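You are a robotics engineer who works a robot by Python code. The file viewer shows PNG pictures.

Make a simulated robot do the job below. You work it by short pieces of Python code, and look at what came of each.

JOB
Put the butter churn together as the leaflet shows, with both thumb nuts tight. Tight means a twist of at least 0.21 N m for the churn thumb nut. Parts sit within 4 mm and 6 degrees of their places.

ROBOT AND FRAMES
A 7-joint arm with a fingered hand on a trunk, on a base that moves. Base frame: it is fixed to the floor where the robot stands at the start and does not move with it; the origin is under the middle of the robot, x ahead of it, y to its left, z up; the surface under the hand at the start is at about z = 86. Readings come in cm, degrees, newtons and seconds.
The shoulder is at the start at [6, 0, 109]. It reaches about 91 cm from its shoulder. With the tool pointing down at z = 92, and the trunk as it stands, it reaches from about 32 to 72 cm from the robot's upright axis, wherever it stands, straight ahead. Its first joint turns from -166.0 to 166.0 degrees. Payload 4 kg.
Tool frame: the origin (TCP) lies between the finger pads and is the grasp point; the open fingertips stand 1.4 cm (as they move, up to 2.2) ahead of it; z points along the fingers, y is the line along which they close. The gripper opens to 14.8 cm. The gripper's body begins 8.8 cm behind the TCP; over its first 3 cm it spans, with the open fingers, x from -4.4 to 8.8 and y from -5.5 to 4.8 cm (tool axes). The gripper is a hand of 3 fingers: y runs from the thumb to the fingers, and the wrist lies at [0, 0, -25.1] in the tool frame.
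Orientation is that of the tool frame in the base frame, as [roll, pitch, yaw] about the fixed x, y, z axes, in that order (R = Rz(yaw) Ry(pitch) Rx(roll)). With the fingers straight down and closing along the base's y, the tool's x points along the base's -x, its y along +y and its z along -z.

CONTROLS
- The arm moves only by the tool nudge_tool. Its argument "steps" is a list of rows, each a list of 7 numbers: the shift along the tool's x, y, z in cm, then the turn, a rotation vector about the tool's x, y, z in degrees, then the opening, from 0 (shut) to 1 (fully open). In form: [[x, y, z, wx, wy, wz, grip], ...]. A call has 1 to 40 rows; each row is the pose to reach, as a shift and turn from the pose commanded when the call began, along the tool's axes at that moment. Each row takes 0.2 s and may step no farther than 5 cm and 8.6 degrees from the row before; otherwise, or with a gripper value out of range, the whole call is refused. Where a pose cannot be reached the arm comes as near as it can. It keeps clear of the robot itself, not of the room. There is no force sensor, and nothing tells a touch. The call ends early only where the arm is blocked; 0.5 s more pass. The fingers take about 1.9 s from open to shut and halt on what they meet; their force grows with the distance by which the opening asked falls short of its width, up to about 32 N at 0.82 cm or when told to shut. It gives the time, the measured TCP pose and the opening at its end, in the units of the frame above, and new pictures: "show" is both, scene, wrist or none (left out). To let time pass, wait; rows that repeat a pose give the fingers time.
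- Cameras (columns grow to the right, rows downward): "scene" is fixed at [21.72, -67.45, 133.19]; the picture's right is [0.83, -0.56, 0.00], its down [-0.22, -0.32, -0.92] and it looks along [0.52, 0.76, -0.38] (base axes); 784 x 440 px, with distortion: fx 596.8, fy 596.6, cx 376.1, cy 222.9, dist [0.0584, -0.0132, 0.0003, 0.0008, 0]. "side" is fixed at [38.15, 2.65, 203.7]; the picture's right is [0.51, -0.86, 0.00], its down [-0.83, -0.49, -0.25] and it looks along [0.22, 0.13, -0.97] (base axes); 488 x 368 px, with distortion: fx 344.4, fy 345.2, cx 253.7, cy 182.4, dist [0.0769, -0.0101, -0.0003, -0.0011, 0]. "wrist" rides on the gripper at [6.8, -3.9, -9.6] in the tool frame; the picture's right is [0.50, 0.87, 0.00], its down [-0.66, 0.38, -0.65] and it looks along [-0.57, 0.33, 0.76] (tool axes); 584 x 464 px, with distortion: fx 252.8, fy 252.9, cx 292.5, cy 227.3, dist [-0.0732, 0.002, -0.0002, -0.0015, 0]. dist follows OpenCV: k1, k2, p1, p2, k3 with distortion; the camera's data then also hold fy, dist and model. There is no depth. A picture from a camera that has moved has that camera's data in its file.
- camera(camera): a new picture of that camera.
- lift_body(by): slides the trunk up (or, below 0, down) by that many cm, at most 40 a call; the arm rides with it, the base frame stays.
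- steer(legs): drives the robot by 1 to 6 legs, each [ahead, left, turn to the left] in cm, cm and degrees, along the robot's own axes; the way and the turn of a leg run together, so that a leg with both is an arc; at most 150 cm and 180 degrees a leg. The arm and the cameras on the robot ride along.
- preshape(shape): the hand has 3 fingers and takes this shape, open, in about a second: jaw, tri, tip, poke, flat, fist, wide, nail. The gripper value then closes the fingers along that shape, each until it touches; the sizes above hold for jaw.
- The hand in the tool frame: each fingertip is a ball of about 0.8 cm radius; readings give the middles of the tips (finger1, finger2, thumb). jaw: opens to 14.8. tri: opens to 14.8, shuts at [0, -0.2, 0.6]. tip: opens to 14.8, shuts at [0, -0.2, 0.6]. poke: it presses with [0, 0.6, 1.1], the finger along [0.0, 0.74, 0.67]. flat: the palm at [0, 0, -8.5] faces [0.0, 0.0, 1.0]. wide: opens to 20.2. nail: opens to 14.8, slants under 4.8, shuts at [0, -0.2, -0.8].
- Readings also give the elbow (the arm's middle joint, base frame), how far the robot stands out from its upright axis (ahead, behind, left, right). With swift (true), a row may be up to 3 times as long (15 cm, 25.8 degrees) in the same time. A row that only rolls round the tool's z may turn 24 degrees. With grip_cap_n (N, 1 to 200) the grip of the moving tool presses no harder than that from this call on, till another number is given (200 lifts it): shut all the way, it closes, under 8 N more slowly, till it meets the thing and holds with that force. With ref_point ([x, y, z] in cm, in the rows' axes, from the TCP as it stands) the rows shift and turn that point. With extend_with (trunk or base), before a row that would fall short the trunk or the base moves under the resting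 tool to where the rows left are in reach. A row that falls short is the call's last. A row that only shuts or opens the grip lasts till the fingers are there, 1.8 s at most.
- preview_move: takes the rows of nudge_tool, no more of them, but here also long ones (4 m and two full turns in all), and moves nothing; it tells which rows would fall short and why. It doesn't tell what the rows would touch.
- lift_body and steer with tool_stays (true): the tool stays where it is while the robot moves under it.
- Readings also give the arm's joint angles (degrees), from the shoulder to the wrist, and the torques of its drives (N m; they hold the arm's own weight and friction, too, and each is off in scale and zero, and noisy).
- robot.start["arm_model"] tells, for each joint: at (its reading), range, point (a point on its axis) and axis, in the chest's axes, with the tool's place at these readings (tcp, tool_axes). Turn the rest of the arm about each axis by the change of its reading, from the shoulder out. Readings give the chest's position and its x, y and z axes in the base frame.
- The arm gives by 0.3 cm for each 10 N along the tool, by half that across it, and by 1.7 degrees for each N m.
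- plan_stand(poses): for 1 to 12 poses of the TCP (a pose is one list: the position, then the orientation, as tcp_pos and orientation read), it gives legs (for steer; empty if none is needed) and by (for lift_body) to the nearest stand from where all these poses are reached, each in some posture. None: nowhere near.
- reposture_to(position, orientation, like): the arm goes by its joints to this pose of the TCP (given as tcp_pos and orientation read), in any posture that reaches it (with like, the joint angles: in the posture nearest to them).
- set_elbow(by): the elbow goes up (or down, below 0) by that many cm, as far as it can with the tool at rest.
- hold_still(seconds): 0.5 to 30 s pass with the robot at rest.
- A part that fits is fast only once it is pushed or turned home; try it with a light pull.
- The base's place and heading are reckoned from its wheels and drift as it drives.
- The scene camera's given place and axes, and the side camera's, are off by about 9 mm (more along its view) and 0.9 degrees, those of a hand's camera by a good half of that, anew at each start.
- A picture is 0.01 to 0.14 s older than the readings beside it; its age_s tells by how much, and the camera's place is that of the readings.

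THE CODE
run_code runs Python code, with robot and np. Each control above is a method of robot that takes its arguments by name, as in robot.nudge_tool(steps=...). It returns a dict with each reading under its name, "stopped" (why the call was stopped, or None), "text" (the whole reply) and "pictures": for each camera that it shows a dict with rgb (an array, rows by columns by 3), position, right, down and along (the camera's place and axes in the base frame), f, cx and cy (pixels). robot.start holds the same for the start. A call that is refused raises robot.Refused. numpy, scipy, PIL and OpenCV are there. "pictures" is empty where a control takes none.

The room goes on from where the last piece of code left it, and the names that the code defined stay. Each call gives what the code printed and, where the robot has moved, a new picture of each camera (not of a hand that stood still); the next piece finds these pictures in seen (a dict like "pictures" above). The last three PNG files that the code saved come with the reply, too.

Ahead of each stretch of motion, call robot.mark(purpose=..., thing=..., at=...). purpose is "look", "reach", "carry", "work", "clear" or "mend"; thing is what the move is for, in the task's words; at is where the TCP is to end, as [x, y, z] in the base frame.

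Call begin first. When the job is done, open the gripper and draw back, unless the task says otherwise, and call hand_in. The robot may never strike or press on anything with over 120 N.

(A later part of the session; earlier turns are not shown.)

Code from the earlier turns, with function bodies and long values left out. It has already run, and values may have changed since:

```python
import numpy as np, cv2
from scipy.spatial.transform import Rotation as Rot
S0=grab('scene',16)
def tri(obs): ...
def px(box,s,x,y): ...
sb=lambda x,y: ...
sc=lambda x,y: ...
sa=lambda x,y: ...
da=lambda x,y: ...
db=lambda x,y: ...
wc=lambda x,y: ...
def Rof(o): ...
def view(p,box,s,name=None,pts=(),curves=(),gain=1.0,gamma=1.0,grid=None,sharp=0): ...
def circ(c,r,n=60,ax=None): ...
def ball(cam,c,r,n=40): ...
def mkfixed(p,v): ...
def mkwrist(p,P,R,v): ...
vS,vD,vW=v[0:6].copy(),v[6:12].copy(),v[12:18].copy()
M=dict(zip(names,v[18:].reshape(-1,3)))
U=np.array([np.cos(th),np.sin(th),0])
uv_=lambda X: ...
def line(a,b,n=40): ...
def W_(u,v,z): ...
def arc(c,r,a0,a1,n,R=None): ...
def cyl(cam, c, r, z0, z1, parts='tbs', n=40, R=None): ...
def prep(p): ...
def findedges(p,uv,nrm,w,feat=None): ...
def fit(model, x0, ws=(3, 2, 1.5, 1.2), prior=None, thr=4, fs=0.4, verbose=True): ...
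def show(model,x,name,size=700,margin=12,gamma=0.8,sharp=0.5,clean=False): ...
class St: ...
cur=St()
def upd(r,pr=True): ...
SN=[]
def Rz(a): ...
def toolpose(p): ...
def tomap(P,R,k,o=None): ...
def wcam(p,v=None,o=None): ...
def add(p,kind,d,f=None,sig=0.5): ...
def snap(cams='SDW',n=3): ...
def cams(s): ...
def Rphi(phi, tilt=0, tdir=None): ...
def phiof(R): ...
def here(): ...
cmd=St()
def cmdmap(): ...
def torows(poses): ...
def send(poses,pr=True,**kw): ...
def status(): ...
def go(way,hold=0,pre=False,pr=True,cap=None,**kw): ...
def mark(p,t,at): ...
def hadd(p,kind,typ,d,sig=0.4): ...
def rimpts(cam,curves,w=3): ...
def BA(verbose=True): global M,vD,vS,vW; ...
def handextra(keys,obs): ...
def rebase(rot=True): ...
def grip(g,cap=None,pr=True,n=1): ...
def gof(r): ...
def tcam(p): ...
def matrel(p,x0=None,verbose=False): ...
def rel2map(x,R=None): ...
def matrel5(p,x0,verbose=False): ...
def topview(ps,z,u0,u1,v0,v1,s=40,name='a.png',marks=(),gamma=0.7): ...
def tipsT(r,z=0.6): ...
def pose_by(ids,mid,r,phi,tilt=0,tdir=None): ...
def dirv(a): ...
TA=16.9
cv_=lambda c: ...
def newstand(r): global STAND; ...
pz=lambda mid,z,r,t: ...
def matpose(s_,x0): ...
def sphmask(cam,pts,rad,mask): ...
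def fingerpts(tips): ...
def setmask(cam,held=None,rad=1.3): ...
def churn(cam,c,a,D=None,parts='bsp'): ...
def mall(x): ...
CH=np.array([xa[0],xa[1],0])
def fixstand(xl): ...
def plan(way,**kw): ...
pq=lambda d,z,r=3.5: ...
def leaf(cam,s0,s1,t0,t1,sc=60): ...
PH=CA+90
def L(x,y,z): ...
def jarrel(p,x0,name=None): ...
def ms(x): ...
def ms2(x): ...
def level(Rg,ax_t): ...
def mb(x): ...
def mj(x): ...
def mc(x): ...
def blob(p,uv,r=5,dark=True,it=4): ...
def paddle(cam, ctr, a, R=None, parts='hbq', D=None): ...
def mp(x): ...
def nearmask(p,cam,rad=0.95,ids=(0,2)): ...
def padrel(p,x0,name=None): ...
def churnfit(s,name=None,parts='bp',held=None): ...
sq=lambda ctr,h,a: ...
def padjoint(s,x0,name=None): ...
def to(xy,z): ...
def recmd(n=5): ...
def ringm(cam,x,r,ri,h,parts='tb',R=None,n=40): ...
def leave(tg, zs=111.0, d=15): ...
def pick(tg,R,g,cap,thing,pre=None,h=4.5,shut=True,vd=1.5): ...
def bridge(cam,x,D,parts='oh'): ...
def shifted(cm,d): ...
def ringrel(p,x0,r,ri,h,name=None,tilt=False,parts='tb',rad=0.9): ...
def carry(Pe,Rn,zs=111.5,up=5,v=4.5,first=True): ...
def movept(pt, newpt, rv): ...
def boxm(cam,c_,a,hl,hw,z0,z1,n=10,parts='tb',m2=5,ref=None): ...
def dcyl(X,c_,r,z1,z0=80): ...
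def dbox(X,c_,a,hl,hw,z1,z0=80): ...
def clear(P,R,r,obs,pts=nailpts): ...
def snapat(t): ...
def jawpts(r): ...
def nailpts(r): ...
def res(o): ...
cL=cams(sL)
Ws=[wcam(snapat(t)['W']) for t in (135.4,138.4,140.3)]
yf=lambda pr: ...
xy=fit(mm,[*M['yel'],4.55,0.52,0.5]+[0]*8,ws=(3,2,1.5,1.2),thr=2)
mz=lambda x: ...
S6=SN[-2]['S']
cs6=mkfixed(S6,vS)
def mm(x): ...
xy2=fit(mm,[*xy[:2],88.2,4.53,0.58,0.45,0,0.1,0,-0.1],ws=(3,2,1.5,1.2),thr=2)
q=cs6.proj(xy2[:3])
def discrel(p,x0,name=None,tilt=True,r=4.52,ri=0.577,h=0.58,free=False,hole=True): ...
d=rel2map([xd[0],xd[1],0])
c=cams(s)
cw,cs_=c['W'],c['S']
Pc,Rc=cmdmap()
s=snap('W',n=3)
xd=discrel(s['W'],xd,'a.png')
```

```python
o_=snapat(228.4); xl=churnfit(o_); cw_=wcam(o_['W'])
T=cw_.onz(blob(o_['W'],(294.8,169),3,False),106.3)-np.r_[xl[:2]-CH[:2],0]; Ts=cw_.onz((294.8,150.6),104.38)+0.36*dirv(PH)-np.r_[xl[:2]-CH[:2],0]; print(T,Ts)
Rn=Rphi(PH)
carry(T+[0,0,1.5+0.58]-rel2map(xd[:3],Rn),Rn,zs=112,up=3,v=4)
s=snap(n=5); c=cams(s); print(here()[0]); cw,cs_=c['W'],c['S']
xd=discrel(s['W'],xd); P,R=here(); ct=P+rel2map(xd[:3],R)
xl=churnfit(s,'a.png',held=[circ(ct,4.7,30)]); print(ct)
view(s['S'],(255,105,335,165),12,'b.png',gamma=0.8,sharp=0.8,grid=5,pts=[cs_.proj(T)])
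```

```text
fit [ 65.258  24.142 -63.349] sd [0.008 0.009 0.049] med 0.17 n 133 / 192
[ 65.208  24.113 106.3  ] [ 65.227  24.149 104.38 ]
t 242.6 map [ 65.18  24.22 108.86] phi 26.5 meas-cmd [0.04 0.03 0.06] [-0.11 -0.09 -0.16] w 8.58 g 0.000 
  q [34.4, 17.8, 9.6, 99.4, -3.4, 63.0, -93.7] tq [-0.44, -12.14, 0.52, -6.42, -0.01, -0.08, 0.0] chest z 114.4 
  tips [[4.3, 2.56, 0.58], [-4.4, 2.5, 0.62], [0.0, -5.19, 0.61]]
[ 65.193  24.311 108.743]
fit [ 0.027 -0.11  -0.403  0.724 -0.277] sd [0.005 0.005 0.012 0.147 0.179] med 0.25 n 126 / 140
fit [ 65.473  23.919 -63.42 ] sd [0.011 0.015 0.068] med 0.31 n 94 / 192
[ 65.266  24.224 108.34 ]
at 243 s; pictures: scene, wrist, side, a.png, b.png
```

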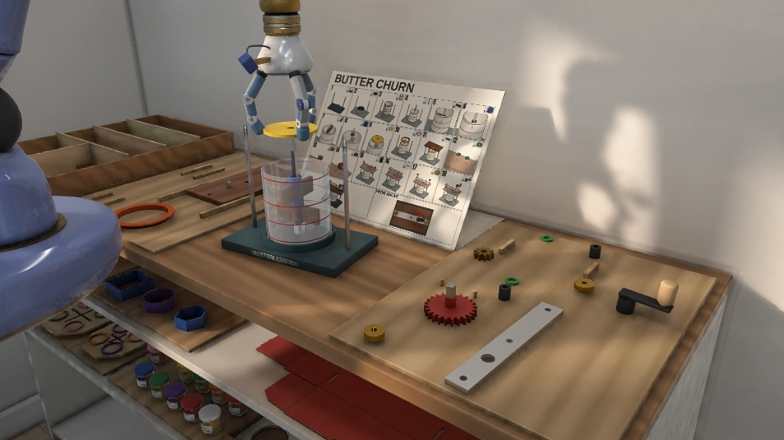

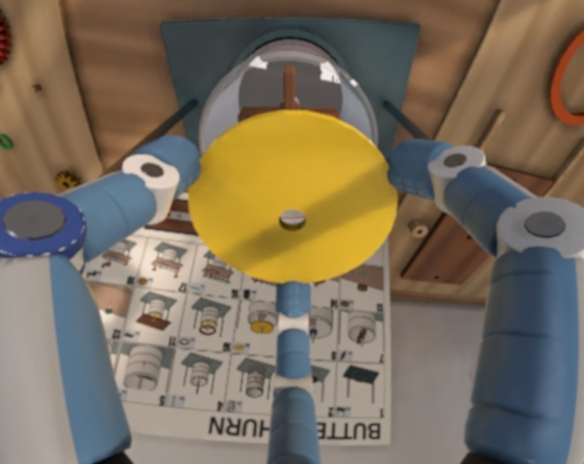

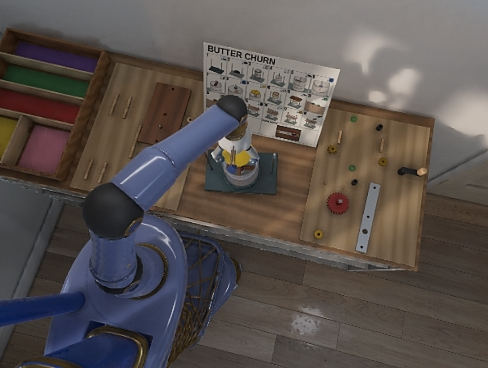

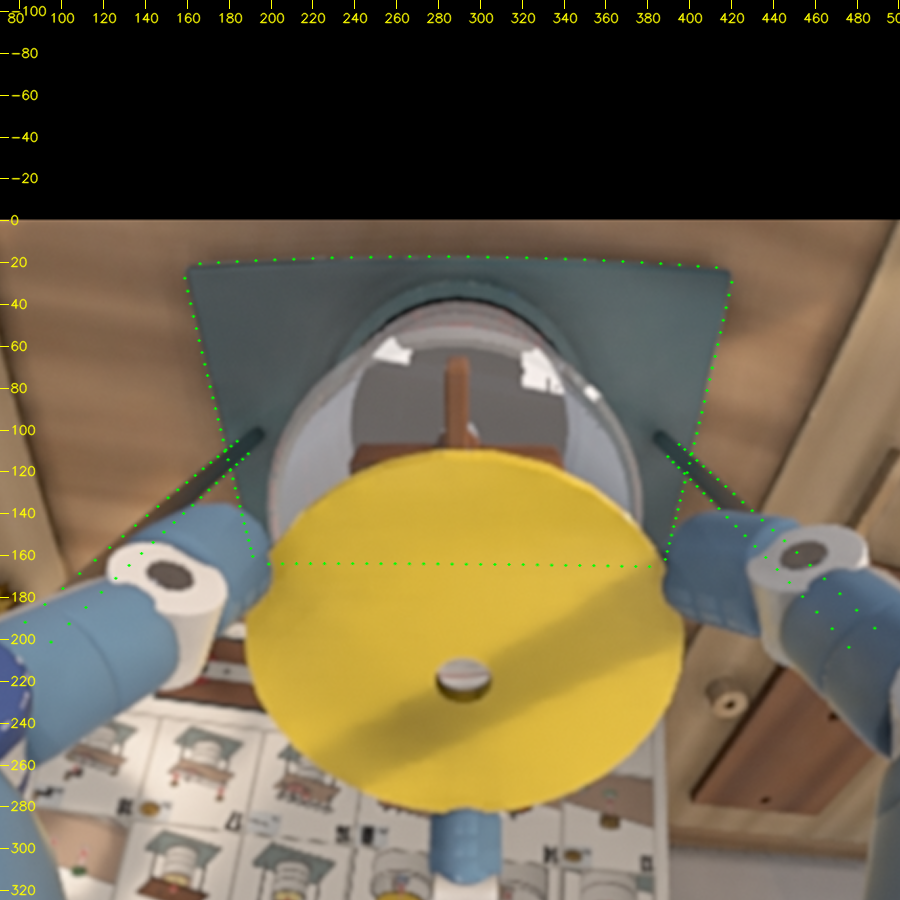

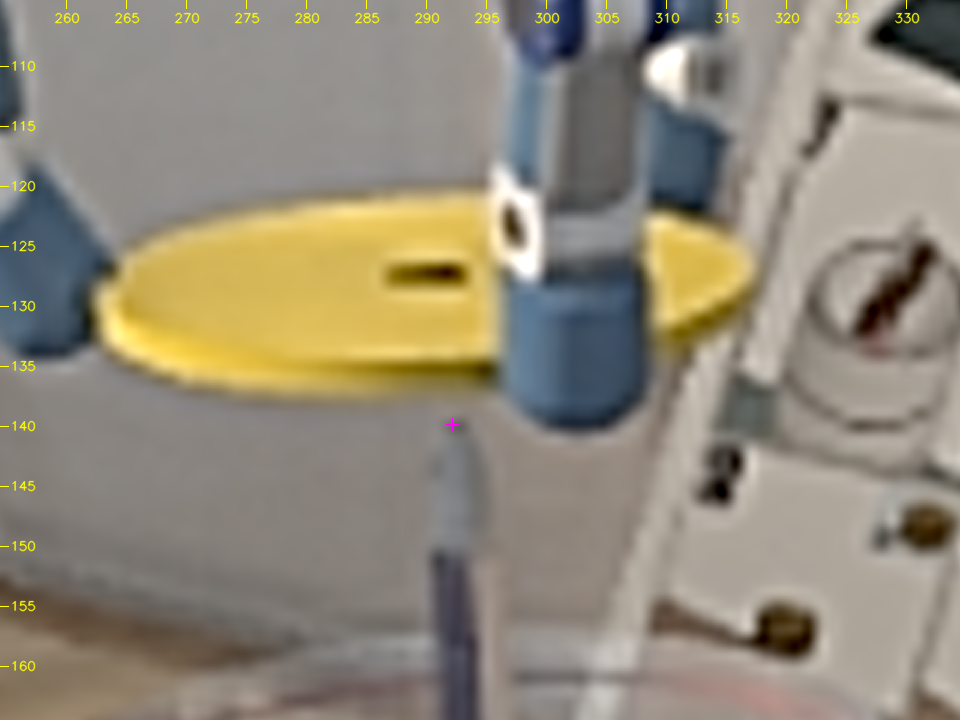

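```python
Pc,Rc=cmdmap(); d=np.array([0.15,-0.26,0])
go([dict(P=Pc+d+[0,0,-1.0],b=0.3),dict(P=Pc+d+[0,0,105.3-ct[2]])],v=0.8,acc=0.5)
fixstand(xl)
s=snap(n=5); c=cams(s); print(here()[0]); cw,cs_=c['W'],c['S']
xd=discrel(s['W'],xd); P,R=here(); ct=P+rel2map(xd[:3],R)
view(s['W'],(268,195,318,255),16,'a.png',gamma=0.8,sharp=0.8,grid=5,curves=[cw.proj(circ(ct,0.577,24)),(cw.proj(circ(ct,0.35,20)),1),(cw.proj(circ([*ct[:2],106.3],0.12,10)),2)])
```

```text
t 243.9 map [ 65.31  23.96 105.94] phi 26.5 meas-cmd [0.02 0.03 0.18] [-0.1   0.01 -0.16] w 8.58 g 0.000 
  q [34.3, 20.1, 9.3, 101.8, -3.9, 58.4, -93.6] tq [-0.4, -12.87, 0.5, -6.14, -0.03, -0.1, -0.03] chest z 114.4 
  tips [[4.3, 2.56, 0.58], [-4.4, 2.5, 0.62], [0.0, -5.19, 0.61]]
stand 6 [-1.164 -0.335 -0.087]
[ 65.193  24.19  105.88 ]
fit [ 0.027 -0.107 -0.401  0.662 -0.118] sd [0.004 0.005 0.01  0.142 0.167] med 0.22 n 128 / 140
at 244 s; pictures: scene, wrist, side, a.png
```

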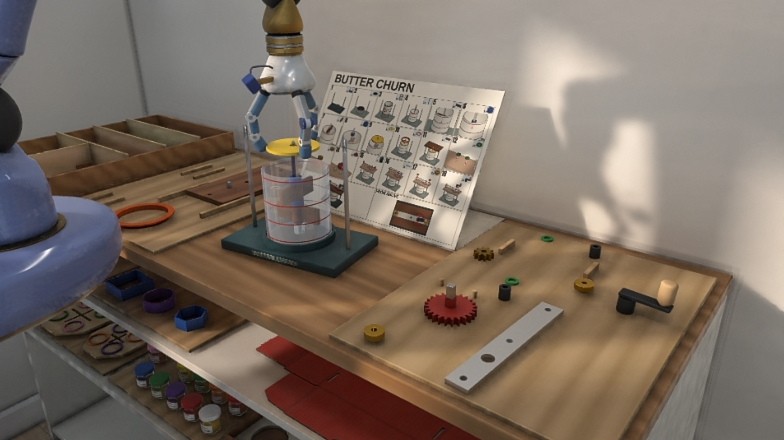

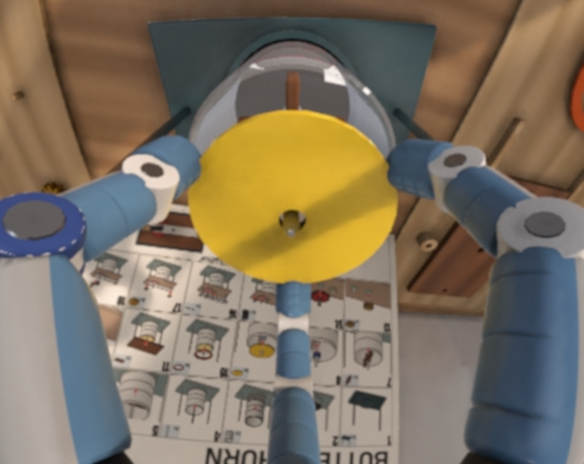

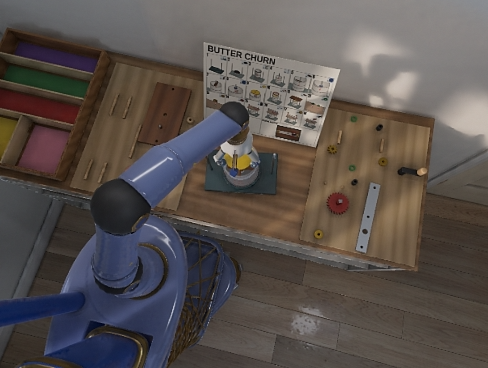

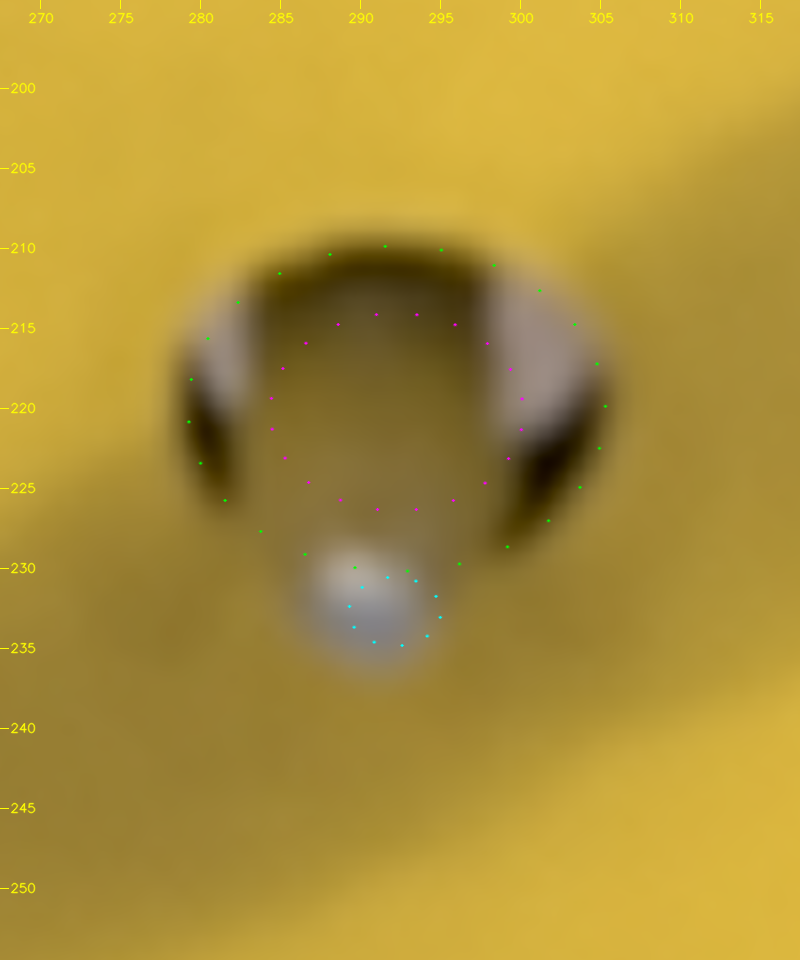

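```python
Pc,Rc=cmdmap(); d=rel2map([0,-0.075,0])
go([dict(P=Pc+d+[0,0,-0.3],b=0.15),dict(P=Pc+d+[0,0,103.15-105.9])],v=0.6,acc=0.4)
s=snap(n=3); c=cams(s); print(here()[0]); cw,cs_=c['W'],c['S']
xd=discrel(s['W'],xd,'a.png',hole=False)
view(s['S'],(245,125,345,195),10,'b.png',gamma=0.8,sharp=0.8,grid=10)
```

```text
t 245.3 map [ 65.28  23.99 103.03] phi 26.6 meas-cmd [ 0.14 -0.04  0.02] [-0.11 -0.09 -0.16] w 8.58 g 0.000 
  q [34.2, 22.4, 9.0, 103.8, -4.4, 54.0, -93.3] tq [-0.27, -12.89, 0.58, -5.95, -0.02, -0.09, -0.03] chest z 114.4 
  tips [[4.3, 2.56, 0.58], [-4.4, 2.5, 0.62], [0.0, -5.19, 0.61]]
[ 65.088  24.19  103.018]
fit [ 0.027 -0.106 -0.407  0.728 -0.146] sd [0.004 0.005 0.009 0.141 0.157] med 0.17 n 108 / 120
at 245 s; pictures: scene, wrist, side, a.png, b.png
```

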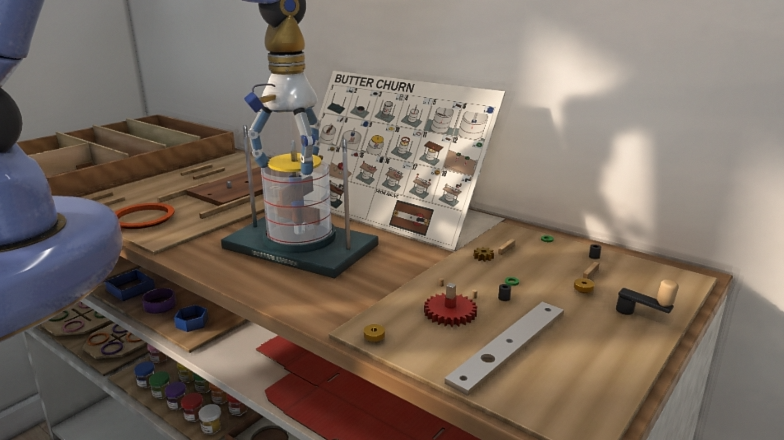

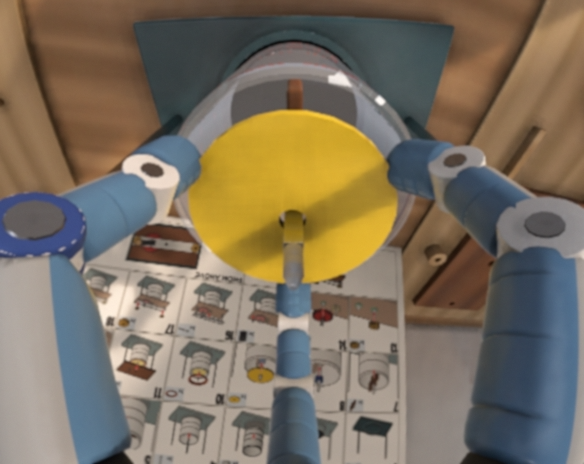

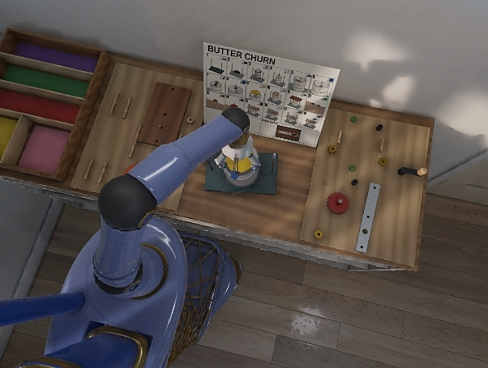

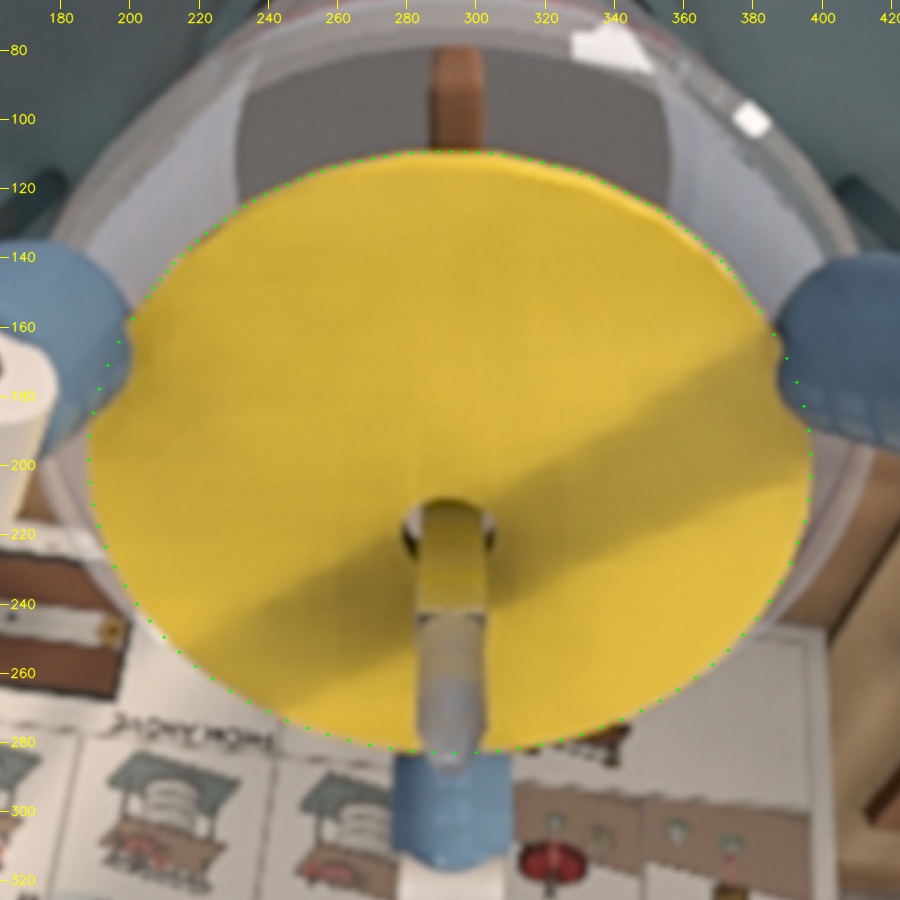

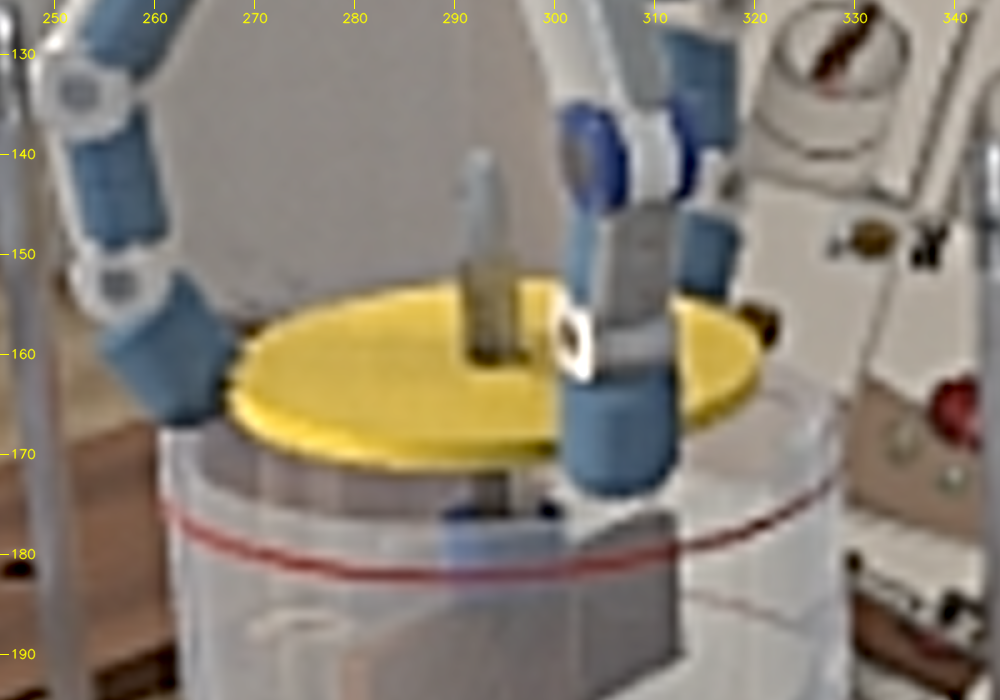

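```python
Pc,Rc=cmdmap(); mark('clear','yellow disc',L(0,0,111))
send([(Pc+[0,0,0.1],Rc,gof(6.3))]*2,pr=False)
go([dict(P=Pc+[0,0,8.2],g=gof(7.2))],v=3,acc=0.9)
s=snap(n=5); c=cams(s); print(here()[0]); cw,cs_,cd=c['W'],c['S'],c['D']
xd=discrel(s['W'],[0,0,100.3-here()[0][2],0,0],'a.png',hole=False); print('disc top',here()[0][2]+xd[2])
view(s['S'],(255,125,335,250),7,'b.png',gamma=0.9,sharp=0.8,grid=10)
q=cs_.proj(M['ring']); view(s['S'],(q[0]-42,q[1]-22,q[0]+42,q[1]+24),14,'c.png',gamma=0.8,sharp=0.8,grid=10)
```

```text
t 248.6 map [ 65.09  24.13 111.24] phi 26.6 meas-cmd [-0.05  0.1   0.03] [-0.11 -0.09 -0.16] w 12.81 g 0.865 
  q [34.6, 16.8, 9.4, 96.5, -3.1, 66.9, -94.4] tq [-0.31, -11.17, 0.43, -6.87, -0.04, 0.02, -0.05] chest z 114.4 
  tips [[6.21, 3.61, 0.6], [-6.22, 3.61, 0.72], [0.0, -7.2, 0.66]]
[ 65.151  24.165 111.291]
fit [  0.085  -0.158 -10.843   0.724  -0.159] sd [0.006 0.01  0.03  0.49  0.478] med 0.18 n 120 / 120
disc top 100.44891748126481
at 249 s; pictures: scene, wrist, side, a.png, b.png, c.png
```

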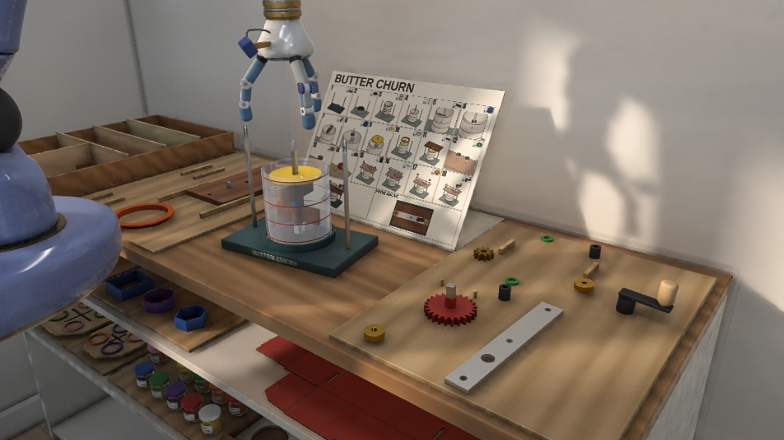

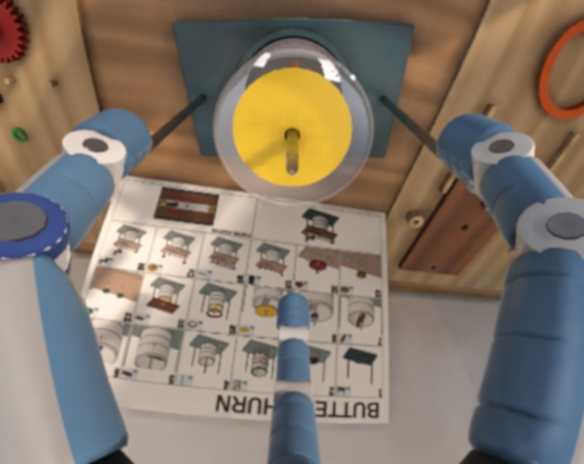

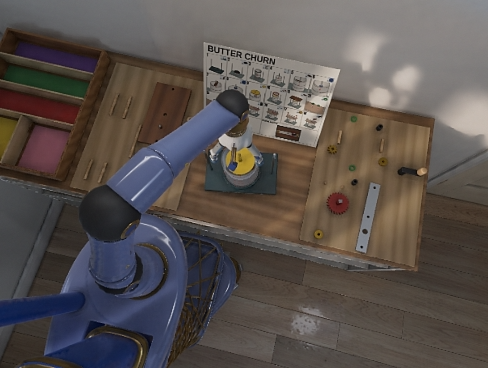

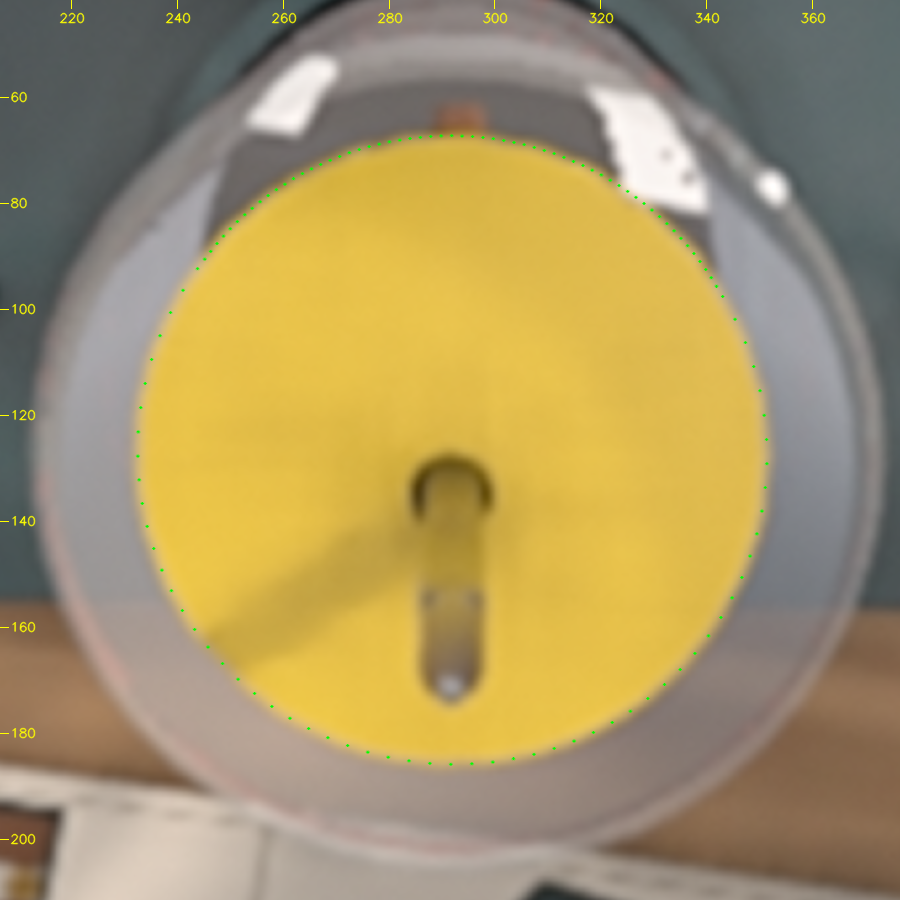

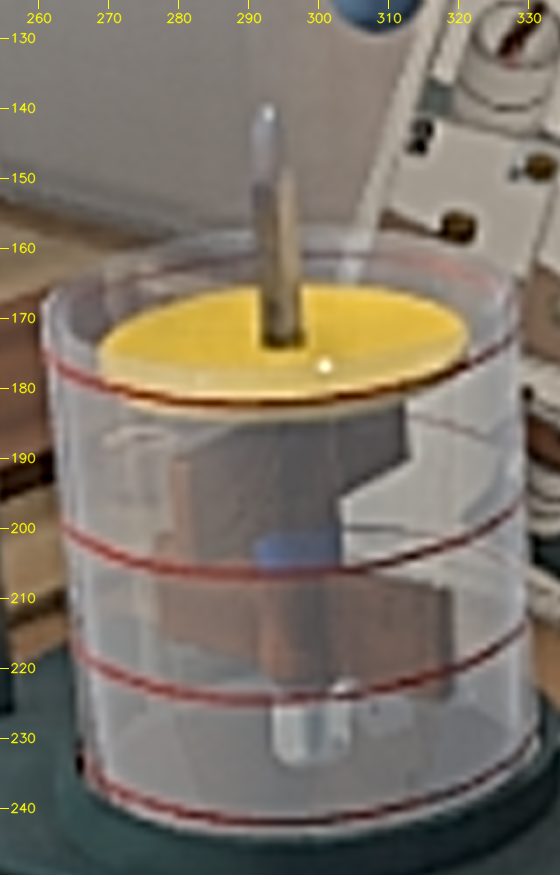

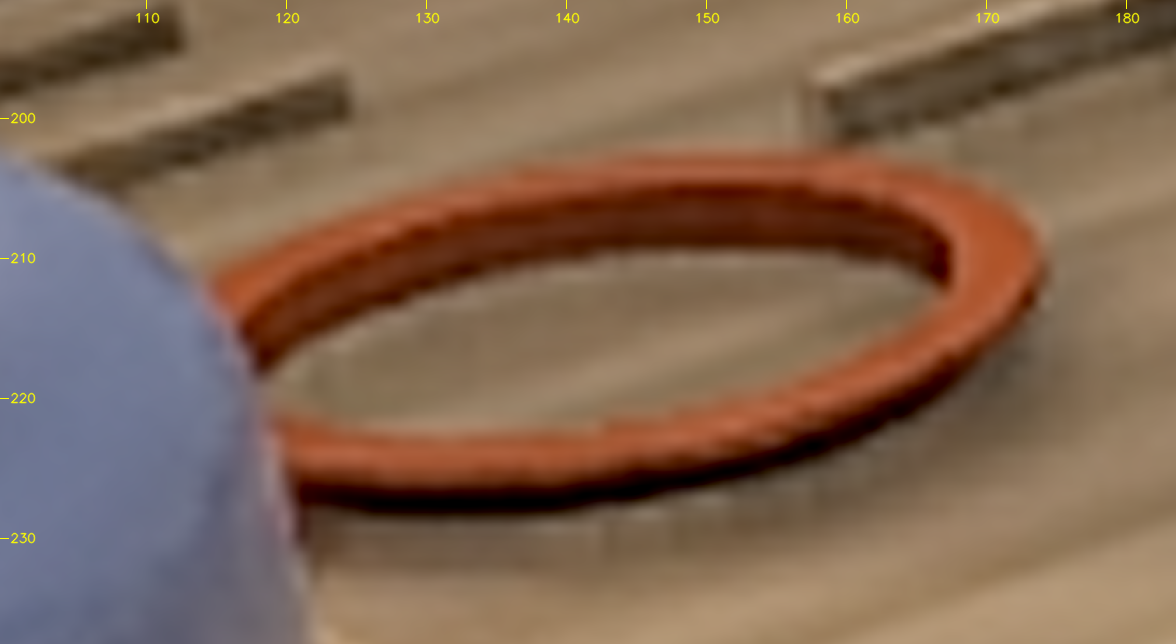

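```python
of=lambda pr:pr[...,0]-pr[...,1]
S0.pop('mask',None); c0=mkfixed(S0,vS); cD=cL['D']
def oring(cam,x,D,R=None,n=100):
    R=np.eye(3) if R is None else R; ct=np.array(x[:3])
    o=cyl(cam,ct,D['ro'],-D['t'],0,'T',n,R)+cyl(cam,ct,D['ro'],-D['t'],0,'b',n,R)+cyl(cam,ct,D['ri'],-D['h'],0,'F',n,R)+cyl(cam,ct,D['ri'],-D['h'],0,'B',n,R)
    return [(cam,k,of) for k in o]
def mm(x):
    D=dict(ro=x[3],ri=x[4],t=x[5],h=x[2]-86.83); return oring(c0,x,D)+oring(cD,x,D)
xo=fit(mm,[*M['ring'],5.9,4.85,0.35],ws=(3,2,1.5,1.2),thr=2); show(lambda x:[i[:2] for i in mm(x)],xo,'a.png',900)
tg=np.array([xo[0],xo[1],88.25]); Rg=Rphi(TA)
way=[dict(P=leave(tg,111.2,13),b=6),dict(P=tg+[0.7,-1.0,8],R=Rg,g=gof(7.3),b=3),dict(P=tg+[0,0,3.5],v=2.5),dict(P=tg)]
go(way,v=4.5,acc=1.1,pre=True)
```

```text
fit [44.858 53.393 87.952  6.033  4.98   0.299] sd [0.013 0.022 0.018 0.016 0.017 0.027] med 0.16 n 398 / 400
15 every row is in reach
fingertips at the last pose, as now bent (base frame): [[40.9, 58.8, 87.6], [53.0, 56.0, 87.5], [44.5, 46.9, 87.6]]
at 249 s; pictures: scene, wrist, side, a.png
```

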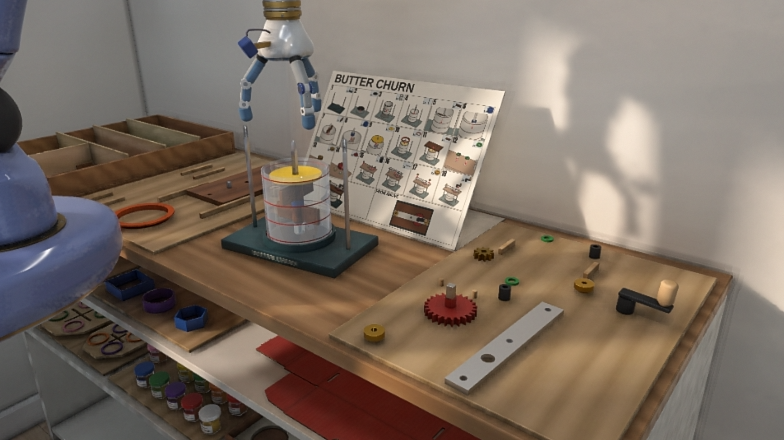

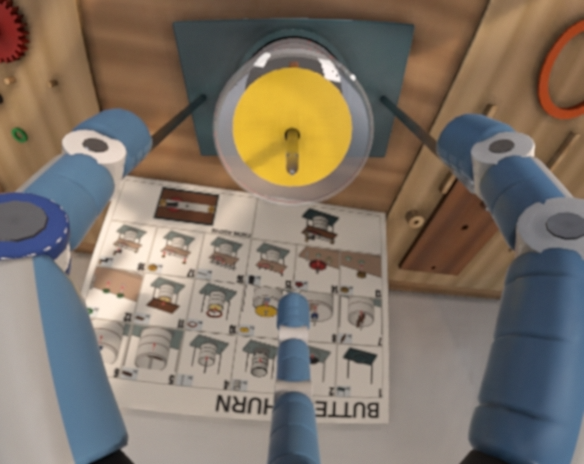

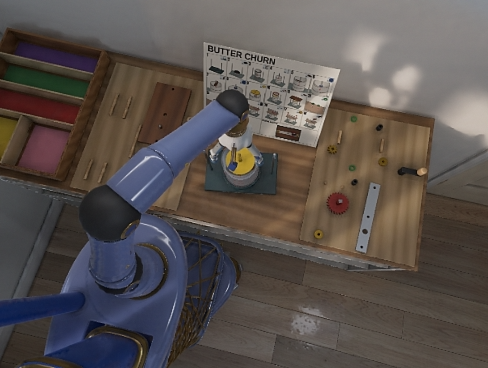

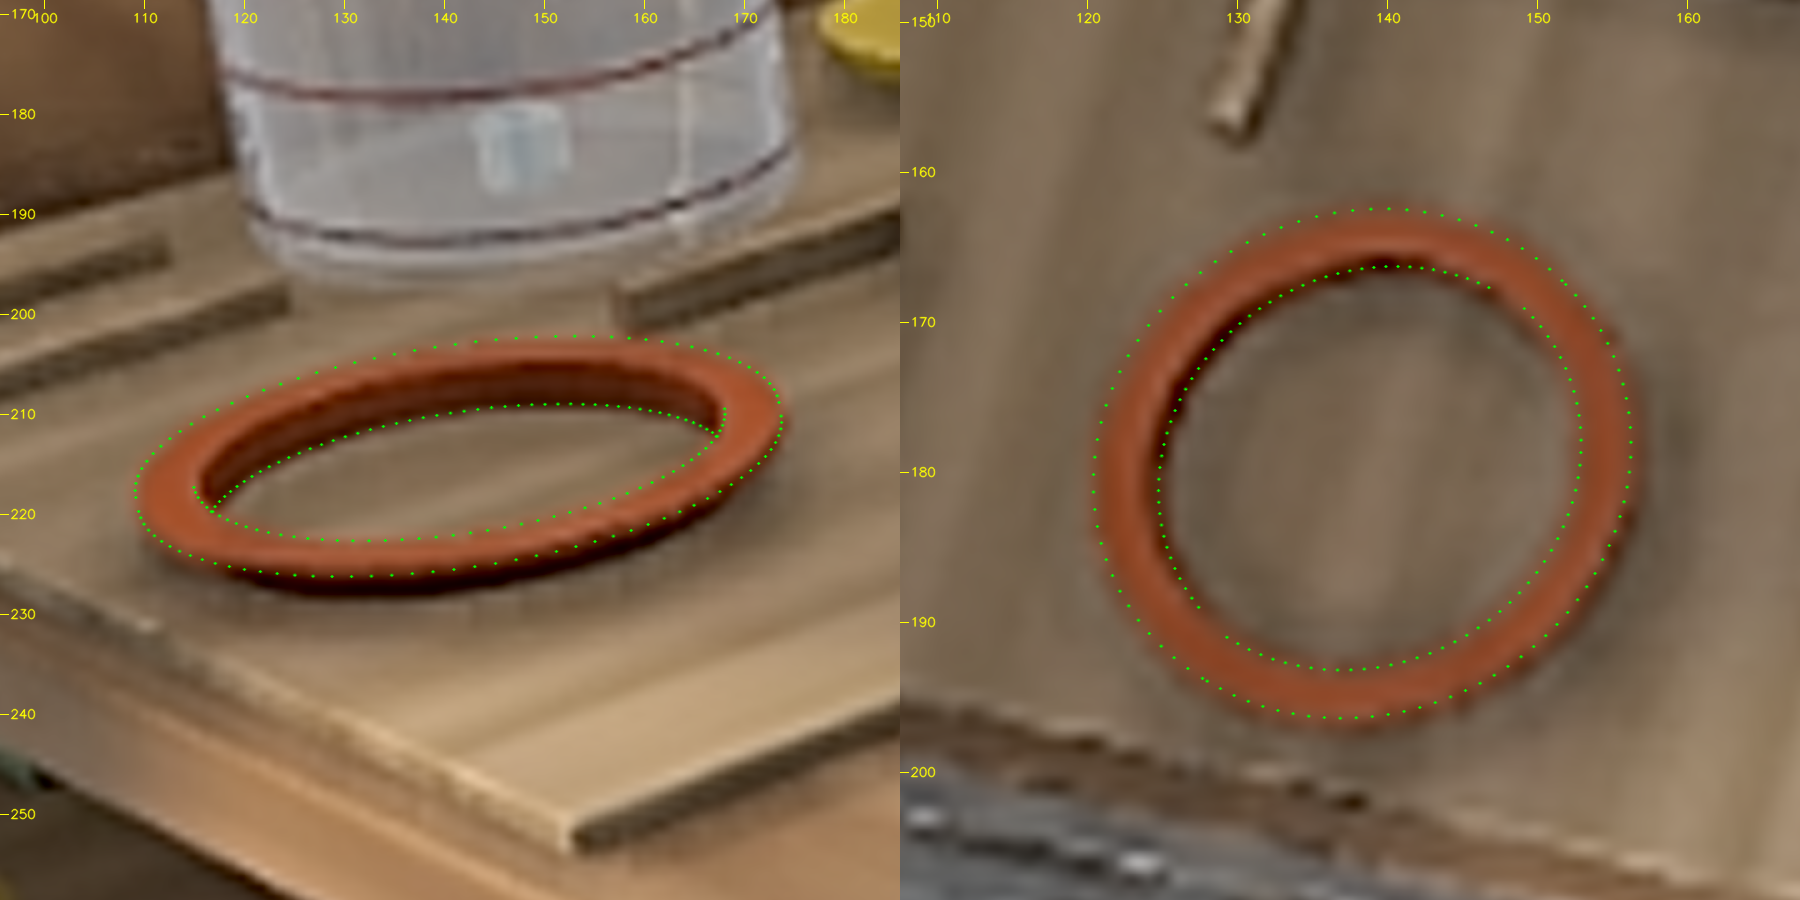

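```python
def handpts(g,shape=None):
    shape=shape or cur.r['shape']; r=0.8+7.4*g
    F,rad=(nailpts if shape=='nail' and r<3.6 else jawpts)(r)
    B=np.array([[0,0,-z] for z in range(13,28,2)]+[[7.5,-4.3,-10.5]]); return np.vstack([F,B]),np.r_[rad+0.1,[4.9]*8,2.8]
def dleaf(X):
    TL,TR,BL=M['leafTL'],M['leafTR'],M['leafBL']; ex=TR-TL; ey=BL-TL
    a=np.clip((X-TL)@ex/(ex@ex),0,1); b=np.clip((X-TL)@ey/(ey@ey),0,1); return np.linalg.norm(X-(TL+a[:,None]*ex+b[:,None]*ey),axis=1)
CO={'postL':lambda X:dcyl(X,L(-10.4,0,0),0.4,107.9),'postR':lambda X:dcyl(X,L(10.4,0,0),0.4,107.9),'shaft':lambda X:dcyl(X,CH,0.5,106.3),'jar':lambda X:dcyl(X,CH,6.05,101.9),'leaf':dleaf,'wall':lambda X:104.3-X[:,:2]@U[:2]}
def pathclear(ps,obs=None,extra=None,shape=None):
    obs=CO if obs is None else obs; out={k:(99,0) for k in obs}; P0,R0=cmdmap(); prev=(P0,R0,cmd.g)
    for i,p in enumerate(ps):
        for f in (0.25,0.5,0.75,1):
            P=prev[0]+(p[0]-prev[0])*f; R=Rot.from_rotvec(f*Rot.from_matrix(p[1]@prev[1].T).as_rotvec()).as_matrix()@prev[1]; g=prev[2]+(p[2]-prev[2])*f
            F,rad=handpts(max(g,0.1),shape)
            if extra is not None: F=np.vstack([F,extra]); rad=np.r_[rad,np.zeros(len(extra))]
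            X=P+F@R.T
            for k,fn in obs.items():
                d=float((fn(X)-rad).min())
                if d<out[k][0]: out[k]=(round(d,2),i)
        prev=p
    return out
print(pathclear(plan(way,v=4.5,acc=1.1)))
way=[dict(P=leave(tg,111.2,20),b=6),dict(P=tg+[0.7,-1.0,8],R=Rg,g=gof(7.4),b=3),dict(P=tg+[0,0,3.5],v=2.5)]
print(pathclear(plan(way,v=4.5,acc=1.1)))
```

```text
{'postL': (3.82, 1), 'postR': (5.15, 0), 'shaft': (4.97, 2), 'jar': (7.15, 4), 'leaf': (18.32, 0), 'wall': (26.73, 0)}
{'postL': (3.83, 1), 'postR': (5.15, 0), 'shaft': (4.99, 2), 'jar': (7.78, 3), 'leaf': (18.32, 0), 'wall': (26.73, 0)}
at 249 s; pictures: none, as the robot has not moved
```

```python
mark('reach','orange ring',tg)
go(way,v=4.5,acc=1.1)
s=snap(n=5); c=cams(s); print(here()[0]); cw,cs_=c['W'],c['S']
OD=dict(ro=6.04,ri=4.98,t=0.32,h=1.1)
def orel(p,x0,name=None,free=False):
    cam=tcam(p); nearmask(p,cam,1.1,ids=(0,2))
    def mm(x):
        R=Rot.from_rotvec(np.radians([x[3],x[4],0])).as_matrix()
        return oring(cam,x,dict(ro=x[5],ri=x[6],t=OD['t'],h=x[7]) if free else OD,R,140)
    x=fit(mm,list(x0[:5])+([OD['ro'],OD['ri'],OD['h']] if free else []),ws=(5,3,2,1.5),thr=3,prior=[2,2,0.05 if free else 1,10,10]+([1,1,1] if free else []))
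    if name: show(lambda x:[it[:2] for it in mm(x)],x,name,900,margin=25)
    return x
xr=orel(s['W'],[0,0,87.9-here()[0][2],0,0],free=True); xr=orel(s['W'],xr,'a.png')
```

```text
t 252.0 map [44.91 53.56 91.76] phi 16.9 meas-cmd [0.05 0.17 0.01] [-0.07  0.12  0.01] w 13.24 g 0.892 
  q [-3.6, 21.9, 24.3, 135.5, -20.6, 26.0, -15.4] tq [-0.01, -10.12, 1.25, -3.58, 0.02, -0.04, -0.06] chest z 114.38 
  tips [[6.4, 3.64, 0.7], [-6.38, 3.68, 0.59], [0.01, -7.44, 0.56]]
[44.947 53.448 91.781]
fit [-0.279 -0.167 -3.882 -0.006 -0.06   6.081  4.919  0.018] sd [0.037 0.005 0.067 0.12  0.122 0.034 0.028 0.014] med 0.18 n 280 / 280
fit [-0.322 -0.178 -3.774  0.234  0.311] sd [0.003 0.01  0.01  0.189 0.138] med 0.22 n 198 / 280
at 252 s; pictures: scene, wrist, side, a.png
```

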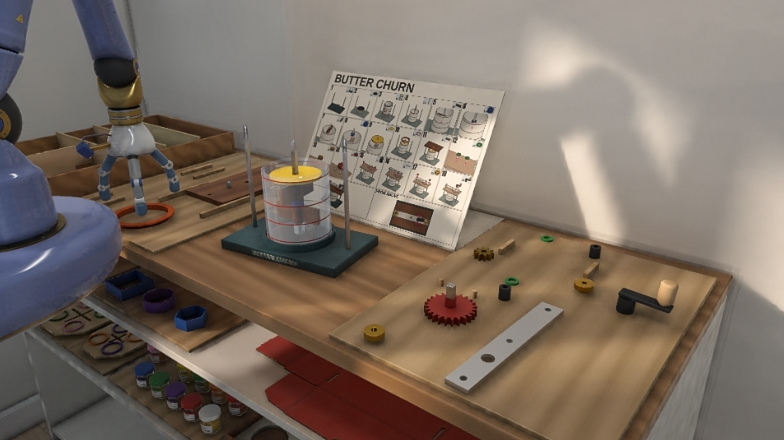

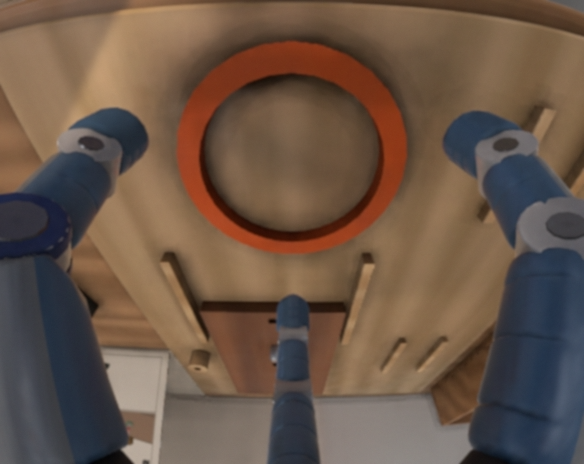

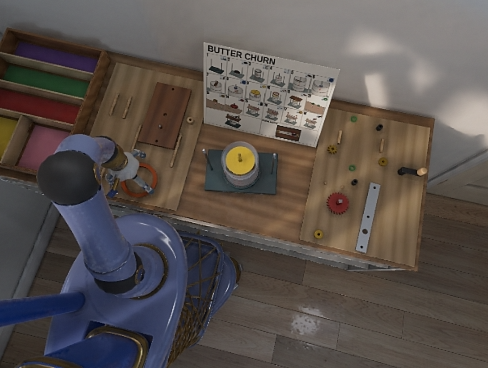

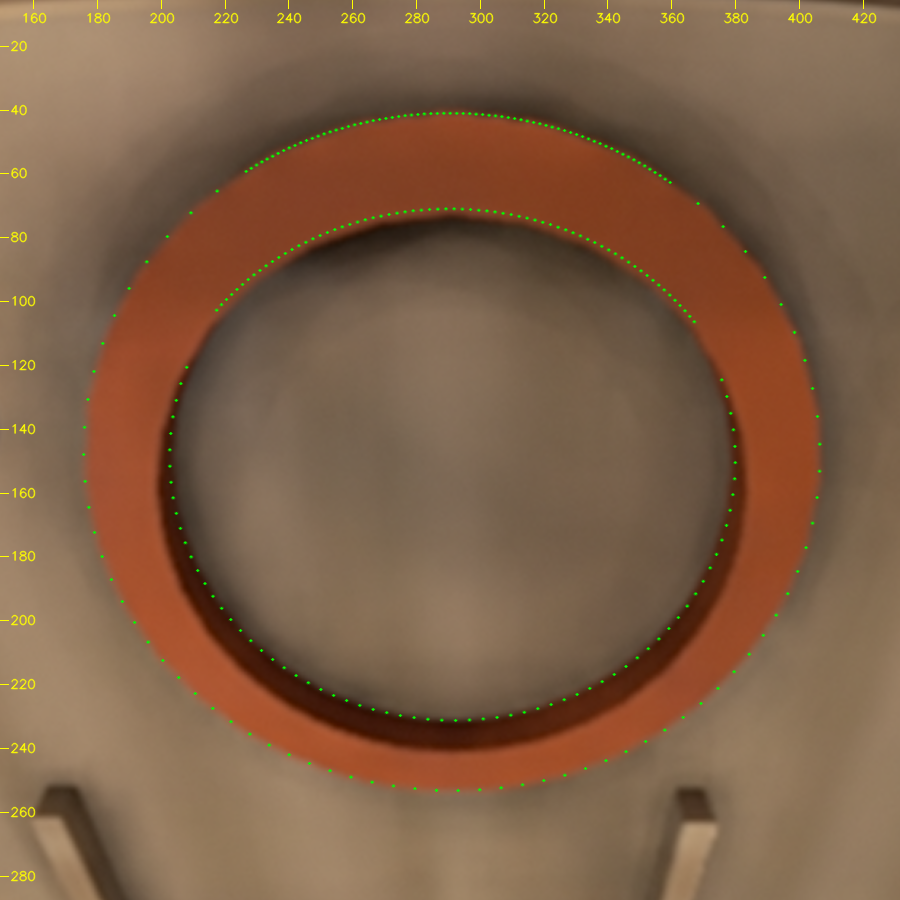

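```python
OD.update(ro=6.06,ri=4.9)
def oring(cam,x,D,R=None,n=100):
    R=np.eye(3) if R is None else R; ct=np.array(x[:3])
    o=cyl(cam,ct,D['ro'],-D['t'],0,'T',n,R)+cyl(cam,ct,D['ro'],-D['t'],0,'b',n//2,R)+cyl(cam,ct,D['ri'],-D['h'],0,'t',n,R)
    return [(cam,k,of) for k in o]
xr=orel(s['W'],xr)
Pc,Rc=cmdmap(); d=rel2map([xr[0],xr[1],0]); dz=xr[2]-0.17+0.6
go([dict(P=Pc+d+[0,0,-1.5],b=0.5),dict(P=Pc+d+[0,0,dz])],v=1.3,acc=0.6)
grip(0,cap=6)
s=snap(n=4); c=cams(s); print(here()[0]); cw,cs_=c['W'],c['S']
xr=orel(s['W'],[0,0,-0.43,0,0],'a.png')
```

```text
fit [-0.301 -0.161 -3.856 -0.104 -0.137] sd [0.003 0.005 0.009 0.127 0.125] med 0.17 n 245 / 245
t 253.4 map [44.57 53.46 88.15] phi 16.8 meas-cmd [-0.05  0.31 -0.17] [-0.1   0.02 -0.09] w 13.24 g 0.892 
  q [-8.8, 27.2, 18.6, 136.3, -25.9, 19.6, -10.4] tq [-0.65, -10.69, 0.91, -3.26, -0.05, -0.03, -0.01] chest z 114.38 
  tips [[6.4, 3.64, 0.7], [-6.38, 3.68, 0.59], [0.01, -7.44, 0.56]]
t 254.9 map [44.56 53.47 88.19] phi 16.9 meas-cmd [-0.06  0.32 -0.13] [-0.07  0.12  0.01] w 11.84 g 0.000 
  q [-8.7, 27.2, 18.7, 136.3, -25.8, 19.6, -10.5] tq [0.22, -10.1, 1.14, -3.08, 0.04, 0.06, -0.05] chest z 114.38 
  tips [[5.62, 3.18, 0.5], [-5.77, 3.35, 0.6], [-0.02, -6.6, 0.58]]
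[44.683 53.249 88.351]
fit [ 0.061 -0.104 -0.452  0.171 -0.147] sd [0.003 0.004 0.006 0.081 0.084] med 0.17 n 236 / 245
at 255 s; pictures: scene, wrist, side, a.png
```

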